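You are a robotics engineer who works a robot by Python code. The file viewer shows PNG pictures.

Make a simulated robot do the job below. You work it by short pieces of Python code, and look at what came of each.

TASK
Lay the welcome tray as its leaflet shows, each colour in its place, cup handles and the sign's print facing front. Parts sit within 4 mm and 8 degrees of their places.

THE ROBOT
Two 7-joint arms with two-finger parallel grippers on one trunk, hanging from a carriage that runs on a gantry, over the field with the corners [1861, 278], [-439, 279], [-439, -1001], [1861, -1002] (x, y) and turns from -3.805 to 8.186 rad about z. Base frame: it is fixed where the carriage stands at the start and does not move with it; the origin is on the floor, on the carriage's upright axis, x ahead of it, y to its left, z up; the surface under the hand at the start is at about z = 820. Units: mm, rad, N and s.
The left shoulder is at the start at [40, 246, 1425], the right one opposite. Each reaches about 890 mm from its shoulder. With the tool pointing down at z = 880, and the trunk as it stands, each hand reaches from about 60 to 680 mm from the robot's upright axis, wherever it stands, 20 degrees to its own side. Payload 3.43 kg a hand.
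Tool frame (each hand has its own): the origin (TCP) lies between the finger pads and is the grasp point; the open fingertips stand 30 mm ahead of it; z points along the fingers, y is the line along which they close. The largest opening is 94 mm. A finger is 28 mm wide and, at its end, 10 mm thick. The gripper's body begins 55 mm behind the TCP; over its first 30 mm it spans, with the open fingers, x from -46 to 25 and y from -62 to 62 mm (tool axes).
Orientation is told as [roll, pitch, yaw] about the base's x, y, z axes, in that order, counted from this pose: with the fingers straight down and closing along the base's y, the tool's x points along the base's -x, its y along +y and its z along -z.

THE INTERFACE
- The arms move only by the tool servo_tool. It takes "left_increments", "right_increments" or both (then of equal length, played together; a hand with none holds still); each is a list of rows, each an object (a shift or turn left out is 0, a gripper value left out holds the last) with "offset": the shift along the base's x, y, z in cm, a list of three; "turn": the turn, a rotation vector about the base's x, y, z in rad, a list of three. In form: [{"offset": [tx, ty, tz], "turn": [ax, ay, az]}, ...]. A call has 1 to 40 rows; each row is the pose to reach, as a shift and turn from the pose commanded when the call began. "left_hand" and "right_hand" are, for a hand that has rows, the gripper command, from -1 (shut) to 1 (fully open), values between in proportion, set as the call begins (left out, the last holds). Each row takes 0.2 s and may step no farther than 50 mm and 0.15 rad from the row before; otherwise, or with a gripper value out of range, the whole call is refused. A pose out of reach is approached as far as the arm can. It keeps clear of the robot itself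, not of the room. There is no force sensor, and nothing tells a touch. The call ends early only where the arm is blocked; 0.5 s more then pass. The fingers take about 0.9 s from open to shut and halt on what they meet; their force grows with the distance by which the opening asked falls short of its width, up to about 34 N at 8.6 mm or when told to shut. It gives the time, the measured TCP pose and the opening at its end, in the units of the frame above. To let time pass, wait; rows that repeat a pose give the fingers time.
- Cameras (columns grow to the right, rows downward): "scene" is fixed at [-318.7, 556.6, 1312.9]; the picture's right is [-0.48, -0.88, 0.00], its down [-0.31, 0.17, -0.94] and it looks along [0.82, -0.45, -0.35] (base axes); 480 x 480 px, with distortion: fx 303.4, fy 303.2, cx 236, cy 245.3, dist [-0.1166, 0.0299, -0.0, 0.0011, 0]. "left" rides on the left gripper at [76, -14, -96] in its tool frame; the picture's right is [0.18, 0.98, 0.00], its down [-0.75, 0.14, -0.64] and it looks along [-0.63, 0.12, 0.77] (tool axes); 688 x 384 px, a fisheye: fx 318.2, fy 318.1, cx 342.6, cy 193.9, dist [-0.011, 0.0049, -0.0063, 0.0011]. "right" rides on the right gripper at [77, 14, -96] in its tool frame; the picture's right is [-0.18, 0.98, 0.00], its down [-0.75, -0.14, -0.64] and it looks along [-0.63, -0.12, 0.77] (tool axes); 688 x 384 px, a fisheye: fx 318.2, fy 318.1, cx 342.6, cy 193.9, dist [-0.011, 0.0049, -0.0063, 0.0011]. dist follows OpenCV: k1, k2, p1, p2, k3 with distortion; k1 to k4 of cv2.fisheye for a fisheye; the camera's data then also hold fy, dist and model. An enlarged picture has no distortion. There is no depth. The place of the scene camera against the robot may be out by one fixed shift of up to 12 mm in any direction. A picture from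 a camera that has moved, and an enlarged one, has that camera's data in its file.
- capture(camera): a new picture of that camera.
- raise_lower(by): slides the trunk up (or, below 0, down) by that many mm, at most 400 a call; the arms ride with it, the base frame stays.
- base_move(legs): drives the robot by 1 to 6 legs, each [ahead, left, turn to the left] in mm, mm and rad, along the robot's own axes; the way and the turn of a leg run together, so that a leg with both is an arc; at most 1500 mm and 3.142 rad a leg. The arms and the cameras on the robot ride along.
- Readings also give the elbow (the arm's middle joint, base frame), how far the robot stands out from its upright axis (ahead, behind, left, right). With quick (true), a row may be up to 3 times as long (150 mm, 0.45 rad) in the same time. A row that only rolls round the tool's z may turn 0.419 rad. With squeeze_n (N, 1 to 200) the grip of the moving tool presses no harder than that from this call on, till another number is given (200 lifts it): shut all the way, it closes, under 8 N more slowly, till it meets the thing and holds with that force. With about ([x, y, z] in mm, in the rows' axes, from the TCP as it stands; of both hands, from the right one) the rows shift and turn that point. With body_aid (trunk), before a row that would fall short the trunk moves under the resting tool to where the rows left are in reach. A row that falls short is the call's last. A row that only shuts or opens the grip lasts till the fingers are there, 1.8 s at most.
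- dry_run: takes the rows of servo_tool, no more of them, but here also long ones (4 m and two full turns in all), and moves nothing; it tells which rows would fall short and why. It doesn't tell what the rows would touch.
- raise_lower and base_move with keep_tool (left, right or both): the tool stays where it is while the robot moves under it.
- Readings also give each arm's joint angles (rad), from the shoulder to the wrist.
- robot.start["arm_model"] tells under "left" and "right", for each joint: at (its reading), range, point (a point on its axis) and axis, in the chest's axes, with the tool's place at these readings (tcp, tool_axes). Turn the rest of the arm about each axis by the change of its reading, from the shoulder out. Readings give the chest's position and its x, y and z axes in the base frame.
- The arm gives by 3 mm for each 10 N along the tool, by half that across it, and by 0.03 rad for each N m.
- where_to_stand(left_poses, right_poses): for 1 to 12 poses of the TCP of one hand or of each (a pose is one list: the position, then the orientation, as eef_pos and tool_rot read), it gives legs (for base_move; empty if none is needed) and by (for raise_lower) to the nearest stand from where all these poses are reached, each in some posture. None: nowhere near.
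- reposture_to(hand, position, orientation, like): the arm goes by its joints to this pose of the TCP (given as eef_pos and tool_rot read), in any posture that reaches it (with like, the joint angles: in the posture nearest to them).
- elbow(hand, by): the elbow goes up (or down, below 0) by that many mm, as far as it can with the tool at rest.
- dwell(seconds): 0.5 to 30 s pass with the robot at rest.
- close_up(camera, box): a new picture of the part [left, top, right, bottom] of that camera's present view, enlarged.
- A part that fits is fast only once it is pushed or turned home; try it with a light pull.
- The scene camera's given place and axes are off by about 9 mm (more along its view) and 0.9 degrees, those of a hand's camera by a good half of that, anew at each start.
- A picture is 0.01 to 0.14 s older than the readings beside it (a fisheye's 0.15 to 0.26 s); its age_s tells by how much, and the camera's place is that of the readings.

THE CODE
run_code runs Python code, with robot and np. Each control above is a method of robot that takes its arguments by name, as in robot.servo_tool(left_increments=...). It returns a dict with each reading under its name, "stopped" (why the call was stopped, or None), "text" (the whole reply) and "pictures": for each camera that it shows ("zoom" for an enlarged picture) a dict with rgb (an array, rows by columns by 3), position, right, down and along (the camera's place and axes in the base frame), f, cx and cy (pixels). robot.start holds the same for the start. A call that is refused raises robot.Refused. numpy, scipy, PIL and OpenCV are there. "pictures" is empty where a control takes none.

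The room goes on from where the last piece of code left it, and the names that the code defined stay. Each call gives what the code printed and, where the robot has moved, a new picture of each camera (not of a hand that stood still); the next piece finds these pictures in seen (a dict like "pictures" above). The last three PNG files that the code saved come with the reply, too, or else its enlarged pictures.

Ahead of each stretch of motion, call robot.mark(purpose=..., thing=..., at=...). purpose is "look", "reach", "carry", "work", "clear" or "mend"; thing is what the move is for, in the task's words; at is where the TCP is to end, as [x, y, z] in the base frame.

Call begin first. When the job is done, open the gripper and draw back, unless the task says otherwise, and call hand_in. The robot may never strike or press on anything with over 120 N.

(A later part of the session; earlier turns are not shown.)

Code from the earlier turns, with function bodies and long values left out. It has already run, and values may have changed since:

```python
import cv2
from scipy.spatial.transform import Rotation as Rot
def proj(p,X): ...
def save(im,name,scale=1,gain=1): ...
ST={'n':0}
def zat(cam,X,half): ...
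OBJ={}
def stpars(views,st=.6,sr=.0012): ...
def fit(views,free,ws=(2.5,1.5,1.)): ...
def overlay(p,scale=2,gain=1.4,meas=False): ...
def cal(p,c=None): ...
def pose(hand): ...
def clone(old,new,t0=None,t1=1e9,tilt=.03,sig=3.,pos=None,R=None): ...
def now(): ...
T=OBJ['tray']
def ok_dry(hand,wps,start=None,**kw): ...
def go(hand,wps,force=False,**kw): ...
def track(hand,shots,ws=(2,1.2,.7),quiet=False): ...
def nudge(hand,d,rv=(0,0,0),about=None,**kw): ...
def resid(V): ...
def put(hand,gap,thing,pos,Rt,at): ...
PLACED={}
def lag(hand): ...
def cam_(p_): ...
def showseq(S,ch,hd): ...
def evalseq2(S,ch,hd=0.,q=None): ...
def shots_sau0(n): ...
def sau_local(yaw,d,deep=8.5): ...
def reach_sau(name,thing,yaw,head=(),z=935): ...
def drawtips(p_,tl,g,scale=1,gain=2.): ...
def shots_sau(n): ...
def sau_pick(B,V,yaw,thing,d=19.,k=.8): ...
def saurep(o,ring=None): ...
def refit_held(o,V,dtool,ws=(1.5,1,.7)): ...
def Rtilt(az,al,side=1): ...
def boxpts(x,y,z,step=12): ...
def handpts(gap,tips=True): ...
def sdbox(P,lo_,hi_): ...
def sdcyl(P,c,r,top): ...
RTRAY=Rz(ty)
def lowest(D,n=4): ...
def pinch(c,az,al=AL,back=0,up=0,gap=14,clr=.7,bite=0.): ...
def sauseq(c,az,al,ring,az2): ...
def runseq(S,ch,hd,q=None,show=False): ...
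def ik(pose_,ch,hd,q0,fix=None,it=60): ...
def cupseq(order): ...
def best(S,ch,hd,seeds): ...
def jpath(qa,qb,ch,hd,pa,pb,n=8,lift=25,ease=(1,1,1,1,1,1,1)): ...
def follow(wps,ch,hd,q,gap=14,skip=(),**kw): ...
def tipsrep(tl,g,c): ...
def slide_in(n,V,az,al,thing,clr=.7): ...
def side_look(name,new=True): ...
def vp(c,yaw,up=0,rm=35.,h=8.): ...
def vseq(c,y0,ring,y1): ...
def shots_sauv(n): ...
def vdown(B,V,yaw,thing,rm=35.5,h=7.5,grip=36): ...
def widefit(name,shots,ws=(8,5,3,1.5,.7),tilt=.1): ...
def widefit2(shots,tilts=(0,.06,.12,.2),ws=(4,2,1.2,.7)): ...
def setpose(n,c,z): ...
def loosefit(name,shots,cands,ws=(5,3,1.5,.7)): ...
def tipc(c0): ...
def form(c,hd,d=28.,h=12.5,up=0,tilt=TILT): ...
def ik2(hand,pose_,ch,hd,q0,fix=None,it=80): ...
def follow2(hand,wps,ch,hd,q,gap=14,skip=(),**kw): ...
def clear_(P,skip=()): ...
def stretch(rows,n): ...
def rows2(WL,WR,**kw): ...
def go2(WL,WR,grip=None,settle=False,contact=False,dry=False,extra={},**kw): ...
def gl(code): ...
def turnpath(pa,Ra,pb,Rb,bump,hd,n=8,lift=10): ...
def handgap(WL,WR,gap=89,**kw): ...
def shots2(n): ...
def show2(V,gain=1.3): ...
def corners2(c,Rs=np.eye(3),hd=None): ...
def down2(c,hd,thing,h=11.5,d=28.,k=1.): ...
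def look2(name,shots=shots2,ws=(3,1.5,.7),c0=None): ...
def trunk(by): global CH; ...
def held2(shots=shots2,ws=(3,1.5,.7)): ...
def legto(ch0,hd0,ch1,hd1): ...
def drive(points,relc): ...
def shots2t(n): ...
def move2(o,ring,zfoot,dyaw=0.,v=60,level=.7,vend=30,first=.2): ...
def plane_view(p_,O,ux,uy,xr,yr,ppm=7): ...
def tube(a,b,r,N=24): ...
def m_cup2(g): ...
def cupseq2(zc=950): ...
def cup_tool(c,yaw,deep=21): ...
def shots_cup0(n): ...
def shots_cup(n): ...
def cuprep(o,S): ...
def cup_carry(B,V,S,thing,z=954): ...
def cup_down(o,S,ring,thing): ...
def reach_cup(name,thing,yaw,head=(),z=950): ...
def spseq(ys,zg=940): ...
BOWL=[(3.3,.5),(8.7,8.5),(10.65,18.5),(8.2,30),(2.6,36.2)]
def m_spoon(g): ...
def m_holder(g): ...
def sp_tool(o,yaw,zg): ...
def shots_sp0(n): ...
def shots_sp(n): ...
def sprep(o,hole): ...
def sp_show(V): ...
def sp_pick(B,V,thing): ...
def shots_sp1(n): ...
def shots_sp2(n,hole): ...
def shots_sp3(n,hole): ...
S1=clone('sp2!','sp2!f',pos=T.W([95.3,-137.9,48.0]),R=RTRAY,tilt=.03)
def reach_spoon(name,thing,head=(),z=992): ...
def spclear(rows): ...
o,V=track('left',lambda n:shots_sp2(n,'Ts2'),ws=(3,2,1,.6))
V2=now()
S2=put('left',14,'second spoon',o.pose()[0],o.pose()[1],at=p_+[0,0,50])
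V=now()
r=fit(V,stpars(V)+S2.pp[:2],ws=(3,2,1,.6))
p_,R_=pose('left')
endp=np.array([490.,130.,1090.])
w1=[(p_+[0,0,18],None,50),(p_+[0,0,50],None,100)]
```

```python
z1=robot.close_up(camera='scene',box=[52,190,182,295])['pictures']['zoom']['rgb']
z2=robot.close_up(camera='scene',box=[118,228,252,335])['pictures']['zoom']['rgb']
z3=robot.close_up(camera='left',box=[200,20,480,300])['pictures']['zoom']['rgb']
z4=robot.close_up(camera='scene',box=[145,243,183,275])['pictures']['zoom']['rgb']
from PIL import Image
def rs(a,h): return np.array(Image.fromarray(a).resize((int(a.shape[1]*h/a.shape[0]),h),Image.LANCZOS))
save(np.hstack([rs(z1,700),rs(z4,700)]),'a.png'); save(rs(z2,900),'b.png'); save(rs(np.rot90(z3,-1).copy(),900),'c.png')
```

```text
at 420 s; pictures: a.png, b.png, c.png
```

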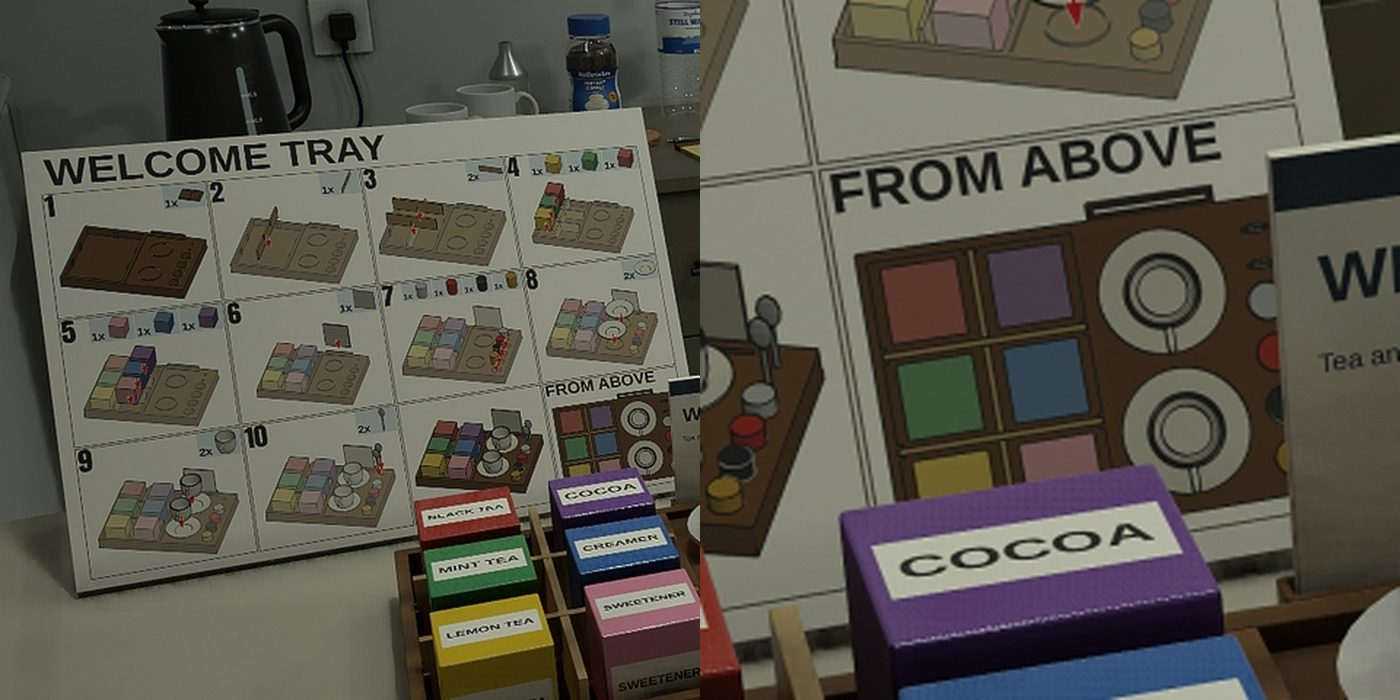

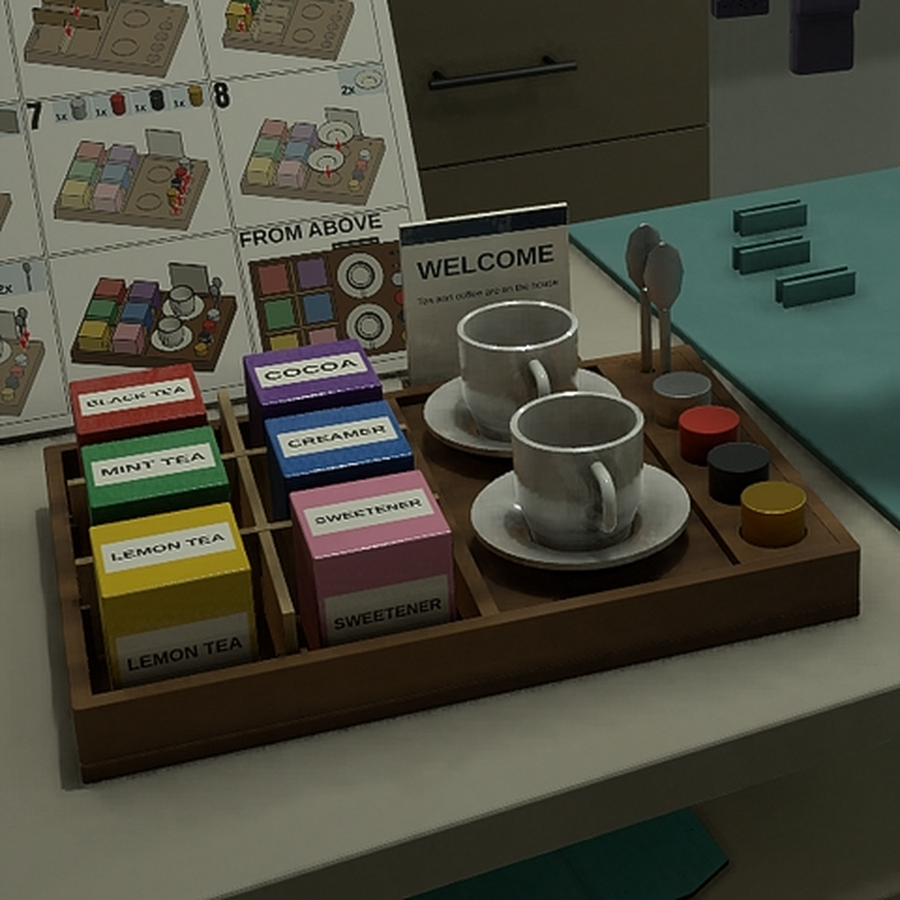

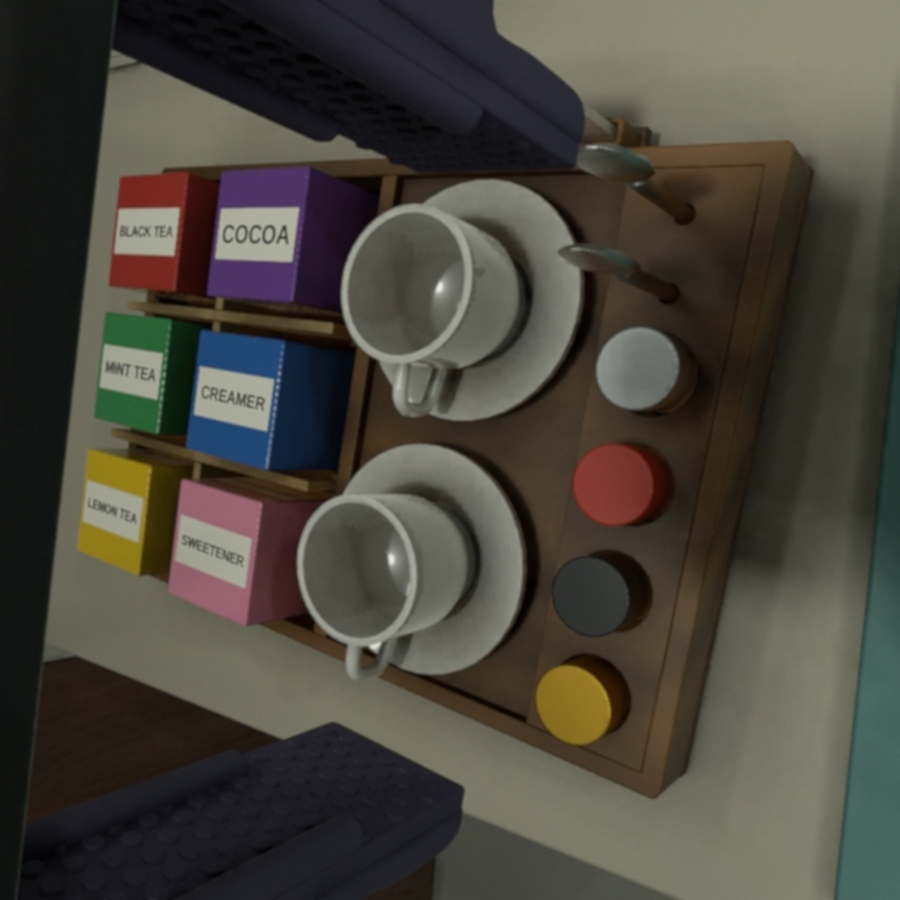

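```python
S2=clone('sp1!','sp1!f',pos=T.W([65.9,-138.2,47.7]),R=RTRAY,tilt=.03); PLACED['spoonF']=S2
zat('left',[T.W([80,-138,45])],50); zat('left',[T.W([-30,-138,10])],85); zat('left',[T.W([56,-58,30])],75); zat('left',[T.W([-56,-58,30])],75); zat('left',[T.W([0,85,20])],130)
zat('scene',[T.W([80,-138,45])],55); zat('scene',[T.W([0,-80,25])],130); zat('scene',[T.W([0,85,20])],140)
V=now()
act=[o_ for o_ in OBJ.values() if o_.t0<=ST['n']<=o_.t1]
print([o_.name for o_ in act])
before={o_.name:o_.pose() for o_ in act}
r=fit(V,stpars(V)+S1.pp+S2.pp,ws=(3,2,1,.6)); print(r); resid(V)
for o_ in act:
    c,Rr=o_.pose(); l=RTRAY.T@(c-T.pose()[0]); e=np.degrees(Rot.from_matrix(RTRAY.T@Rr).as_euler('xyz'))
    if np.abs(l[:2]).max()<200: print('%-10s'%o_.name,np.round(l,1),np.round(e,1))
print(PLACED.keys())
save(np.hstack([overlay(V[0],.9,1.5)[:600,:600],overlay(V[5],1.25,1.5)[:600,:600]]),'a.png'); save(np.hstack([overlay(V[6],1.6,1.3)[:760,:760],overlay(V[7],1.6,1.3)[:760,:760]]),'b.png')
```

```text
['tray', 'stlong', 'stsh1', 'stsh2', 'sh1!', 'long4', 'sh2!', 'yellow2!', 'green!', 'red!', 'pink!', 'blue!', 'purple!', 'stsign', 'sign!', 'silver!', 'rpot!', 'black!', 'ypot!', 'sauB!', 'sauF!', 'cupAm!', 'cupBm!', 'Hsp1', 'Hsp2', 'sp2!f', 'sp1!f']
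(11689, 0.123)
{'sauB!': (499, 0.16), 'sign!': (139, 0.12), 'silver!': (18, 0.33), 'sp1!f': (270, 0.11), 'sp2!f': (243, 0.11), 'tray': (3655, 0.12), 'black!': (20, 0.26), 'cupAm!': (742, 0.23), 'cupBm!': (737, 0.16), 'sauF!': (539, 0.11), 'ypot!': (17, 0.17), 'blue!': (835, 0.12), 'long4': (301, 0.05), 'purple!': (909, 0.12), 'rpot!': (14, 0.23), 'sh1!': (233, 0.15), 'sh2!': (264, 0.09), 'pink!': (980, 0.12), 'green!': (383, 0.11), 'red!': (425, 0.09), 'yellow2!': (466, 0.11)}
tray       [0. 0. 0.] [0. 0. 0.]
sh1!       [37.4 82.5 19.9] [ 0.   0.  90.2]
long4      [-0.3 83.  20. ] [ 0.1 -0.1 -0.2]
sh2!       [-37.5  83.4  19.9] [-0.1 -0.  90.4]
yellow2!   [-75.6 125.1  39.6] [0.  0.  0.7]
green!     [  1.4 123.9  39.7] [0.  0.  0.5]
red!       [ 75.3 124.8  39.7] [0.  0.  0.9]
pink!      [-76.3  42.6  39.6] [0.  0.  0.6]
blue!      [-1.4 42.9 39.7] [0.  0.  0.5]
purple!    [75.9 42.2 39.5] [0.  0.  1.1]
sign!      [126.  -59.2  90.6] [-0.7  0.2 89.8]
silver!    [  35.9 -137.3   18.4] [0. 0. 6.]
rpot!      [  -5.8 -136.9   18.1] [0. 0. 6.]
black!     [ -47.6 -136.7   18.6] [0. 0. 6.]
ypot!      [ -89.8 -137.7   18.5] [0. 0. 6.]
sauB!      [ 56.4 -58.8  11.6] [ 0.  -0.1  6. ]
sauF!      [-56.1 -56.4  11.7] [-0.1 -0.   6. ]
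cupAm!     [ 56.  -57.9  55.7] [   0.     0.  -179.7]
cupBm!     [-56.8 -55.8  55.7] [   0.     0.  -179.8]
sp2!f      [  95.6 -137.6   47.7] [-0.   0.8 -3.2]
sp1!f      [  66.7 -138.7   48.2] [ 0.1  0.9 -7.7]
dict_keys(['yellow', 'green', 'red', 'pink', 'blue', 'purple', 'sign', 'silver', 'rpot', 'black', 'ypot', 'sauB', 'sauF', 'cupA', 'cupB', 'spoonB', 'spoonF'])
at 420 s; pictures: a.png, b.png
```

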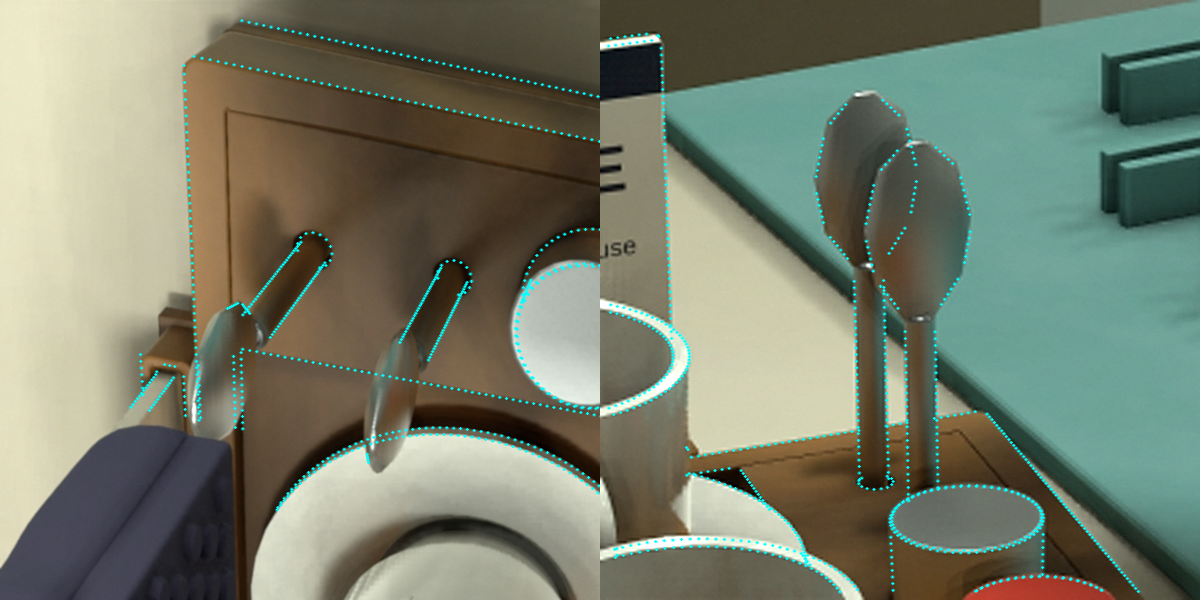

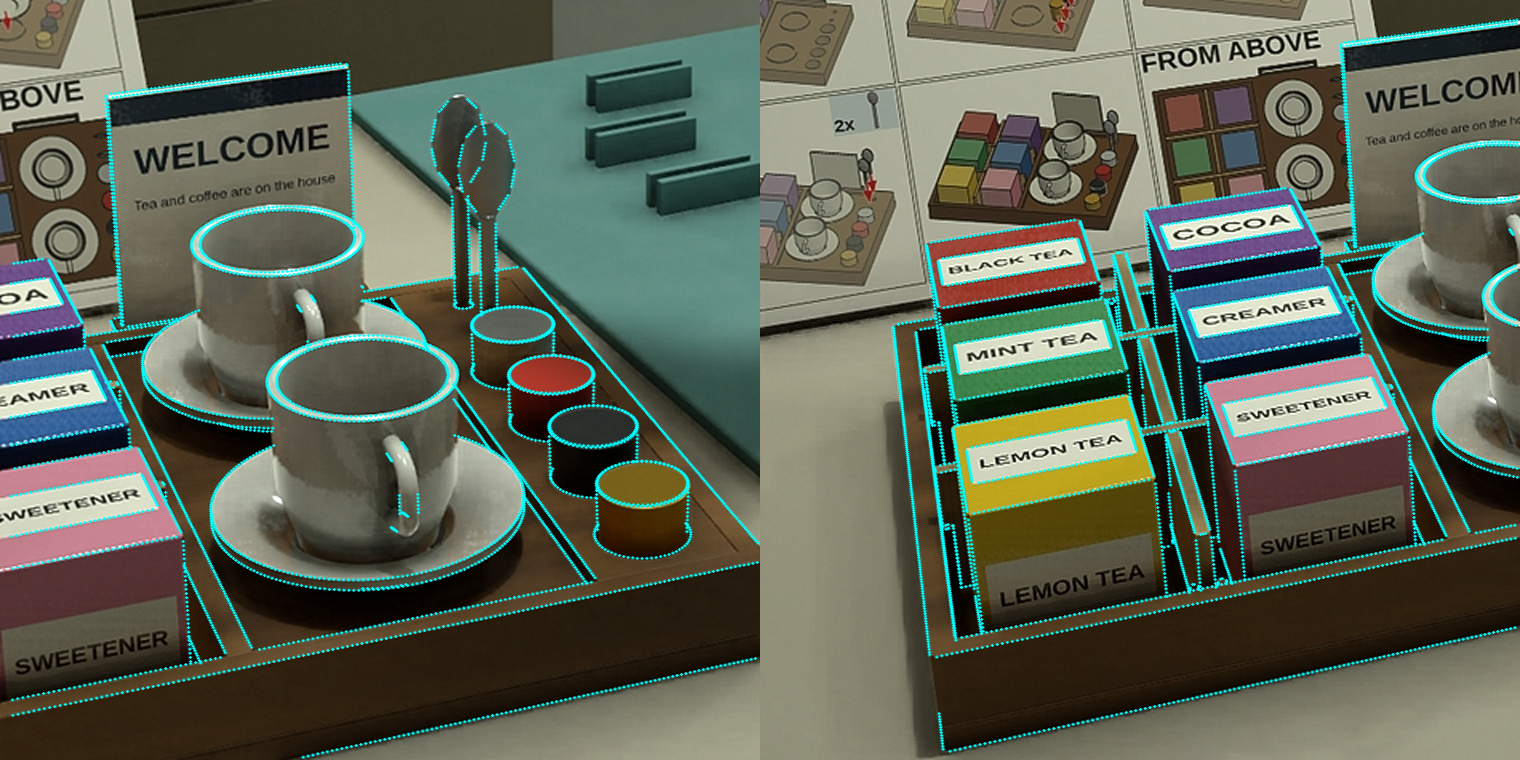

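```python
zat('left',[S2.W([0,0,18])],19); zat('left',[S1.W([0,0,18])],19); V3=now()
print([ (v['cam'],v['rgb'].shape) for v in V3])
save(np.hstack([V3[-2]['rgb'],V3[-1]['rgb']]),'a.png')
```

```text
[('left', (688, 688, 3)), ('left', (688, 688, 3)), ('left', (688, 688, 3)), ('left', (688, 688, 3)), ('left', (688, 688, 3)), ('scene', (480, 480, 3)), ('scene', (480, 480, 3)), ('scene', (480, 480, 3)), ('left', (688, 688, 3)), ('left', (688, 688, 3))]
at 420 s; pictures: a.png
```

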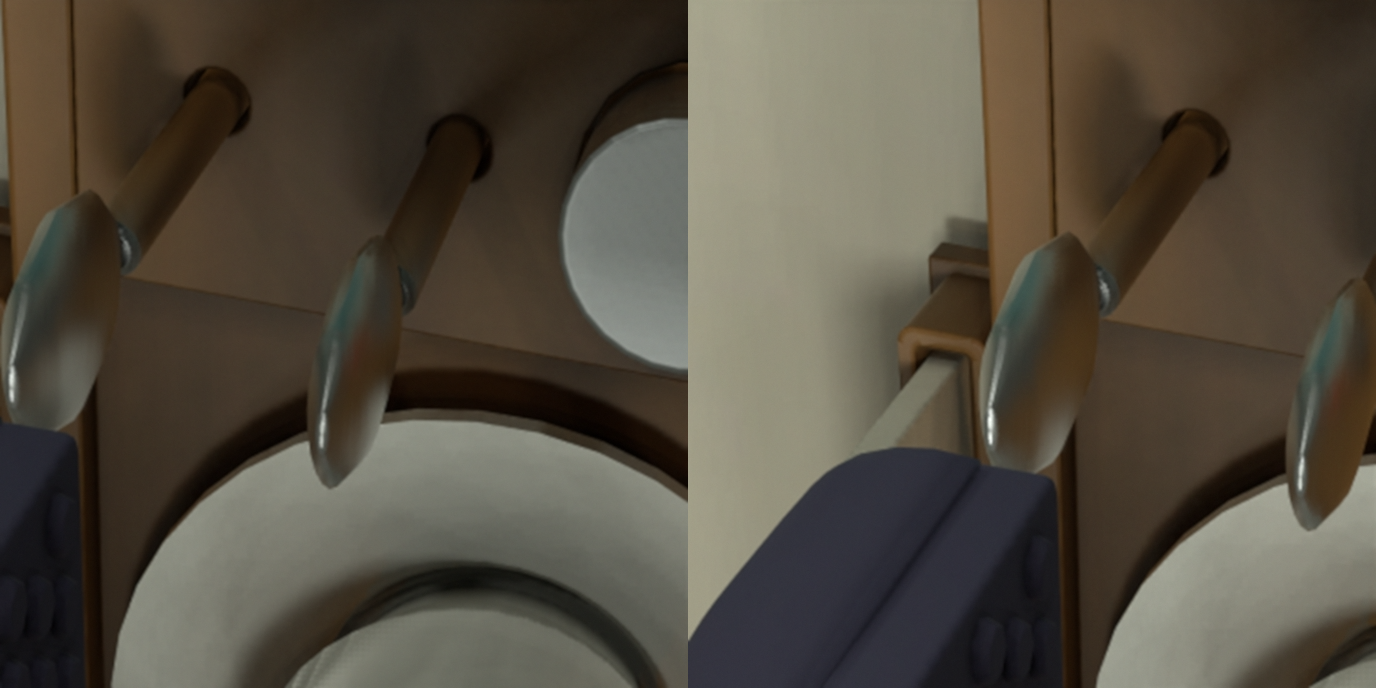

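```python
print(BOWL)
def bowlpts(S,yaw,th=2.7):
    c,Rr=S.pose(); e=Rot.from_matrix(RTRAY.T@Rr).as_euler('xyz'); Rr=RTRAY@Rot.from_euler('xyz',[e[0],e[1],np.radians(yaw)]).as_matrix()
    wmax=max(b[0] for b in BOWL); P=[]
    for w_,z_ in list(BOWL)+[(1.5,36.)]:
        for a in np.linspace(0,2*np.pi,24,endpoint=False): P.append([th*w_/wmax*np.cos(a),w_*np.sin(a),z_])
    return np.array(P)@Rr.T+c
ims=[]
for S,v in((S2,V3[-2]),(S1,V3[-1])):
    row=[]
    for yaw in(-8,0,8):
        p=cal(v); uv=proj(p,bowlpts(S,yaw)); im=np.clip(v['rgb']*1.5,0,255).astype('uint8').copy(); im=cv2.resize(im,None,fx=1.5,fy=1.5,interpolation=cv2.INTER_CUBIC)
        h=cv2.convexHull(np.round(((uv+.5)*1.5-.5)*8).astype(np.int32)); cv2.polylines(im,[h],True,(255,0,255),1,cv2.LINE_AA,3)
        cv2.putText(im,str(yaw),(400,320),0,1,(255,255,0),2)
        row.append(im[280:780,370:700])
    ims.append(np.hstack(row))
save(np.vstack(ims),'a.png')
```

```text
[(3.3, 0.5), (8.7, 8.5), (10.65, 18.5), (8.2, 30), (2.6, 36.2)]
at 420 s; pictures: a.png
```

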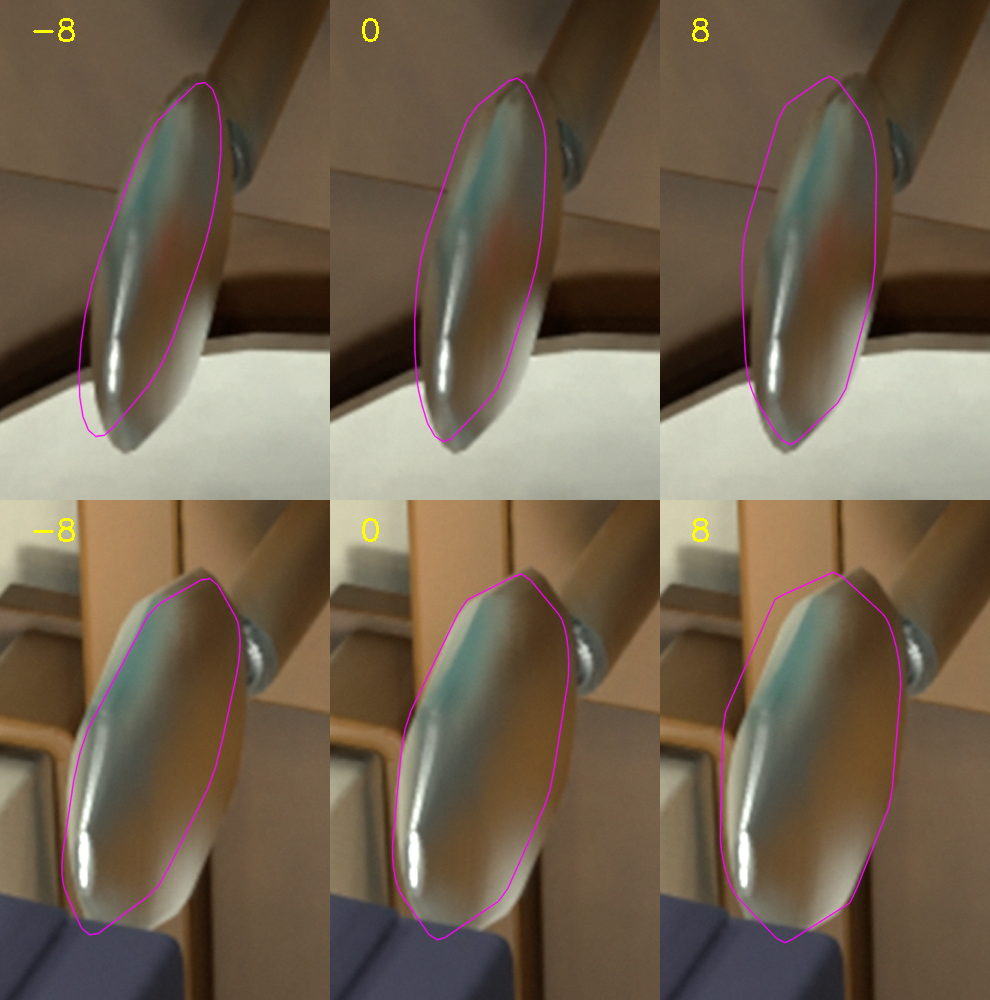

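Request:
hand_in()

```text
Handed in.
```

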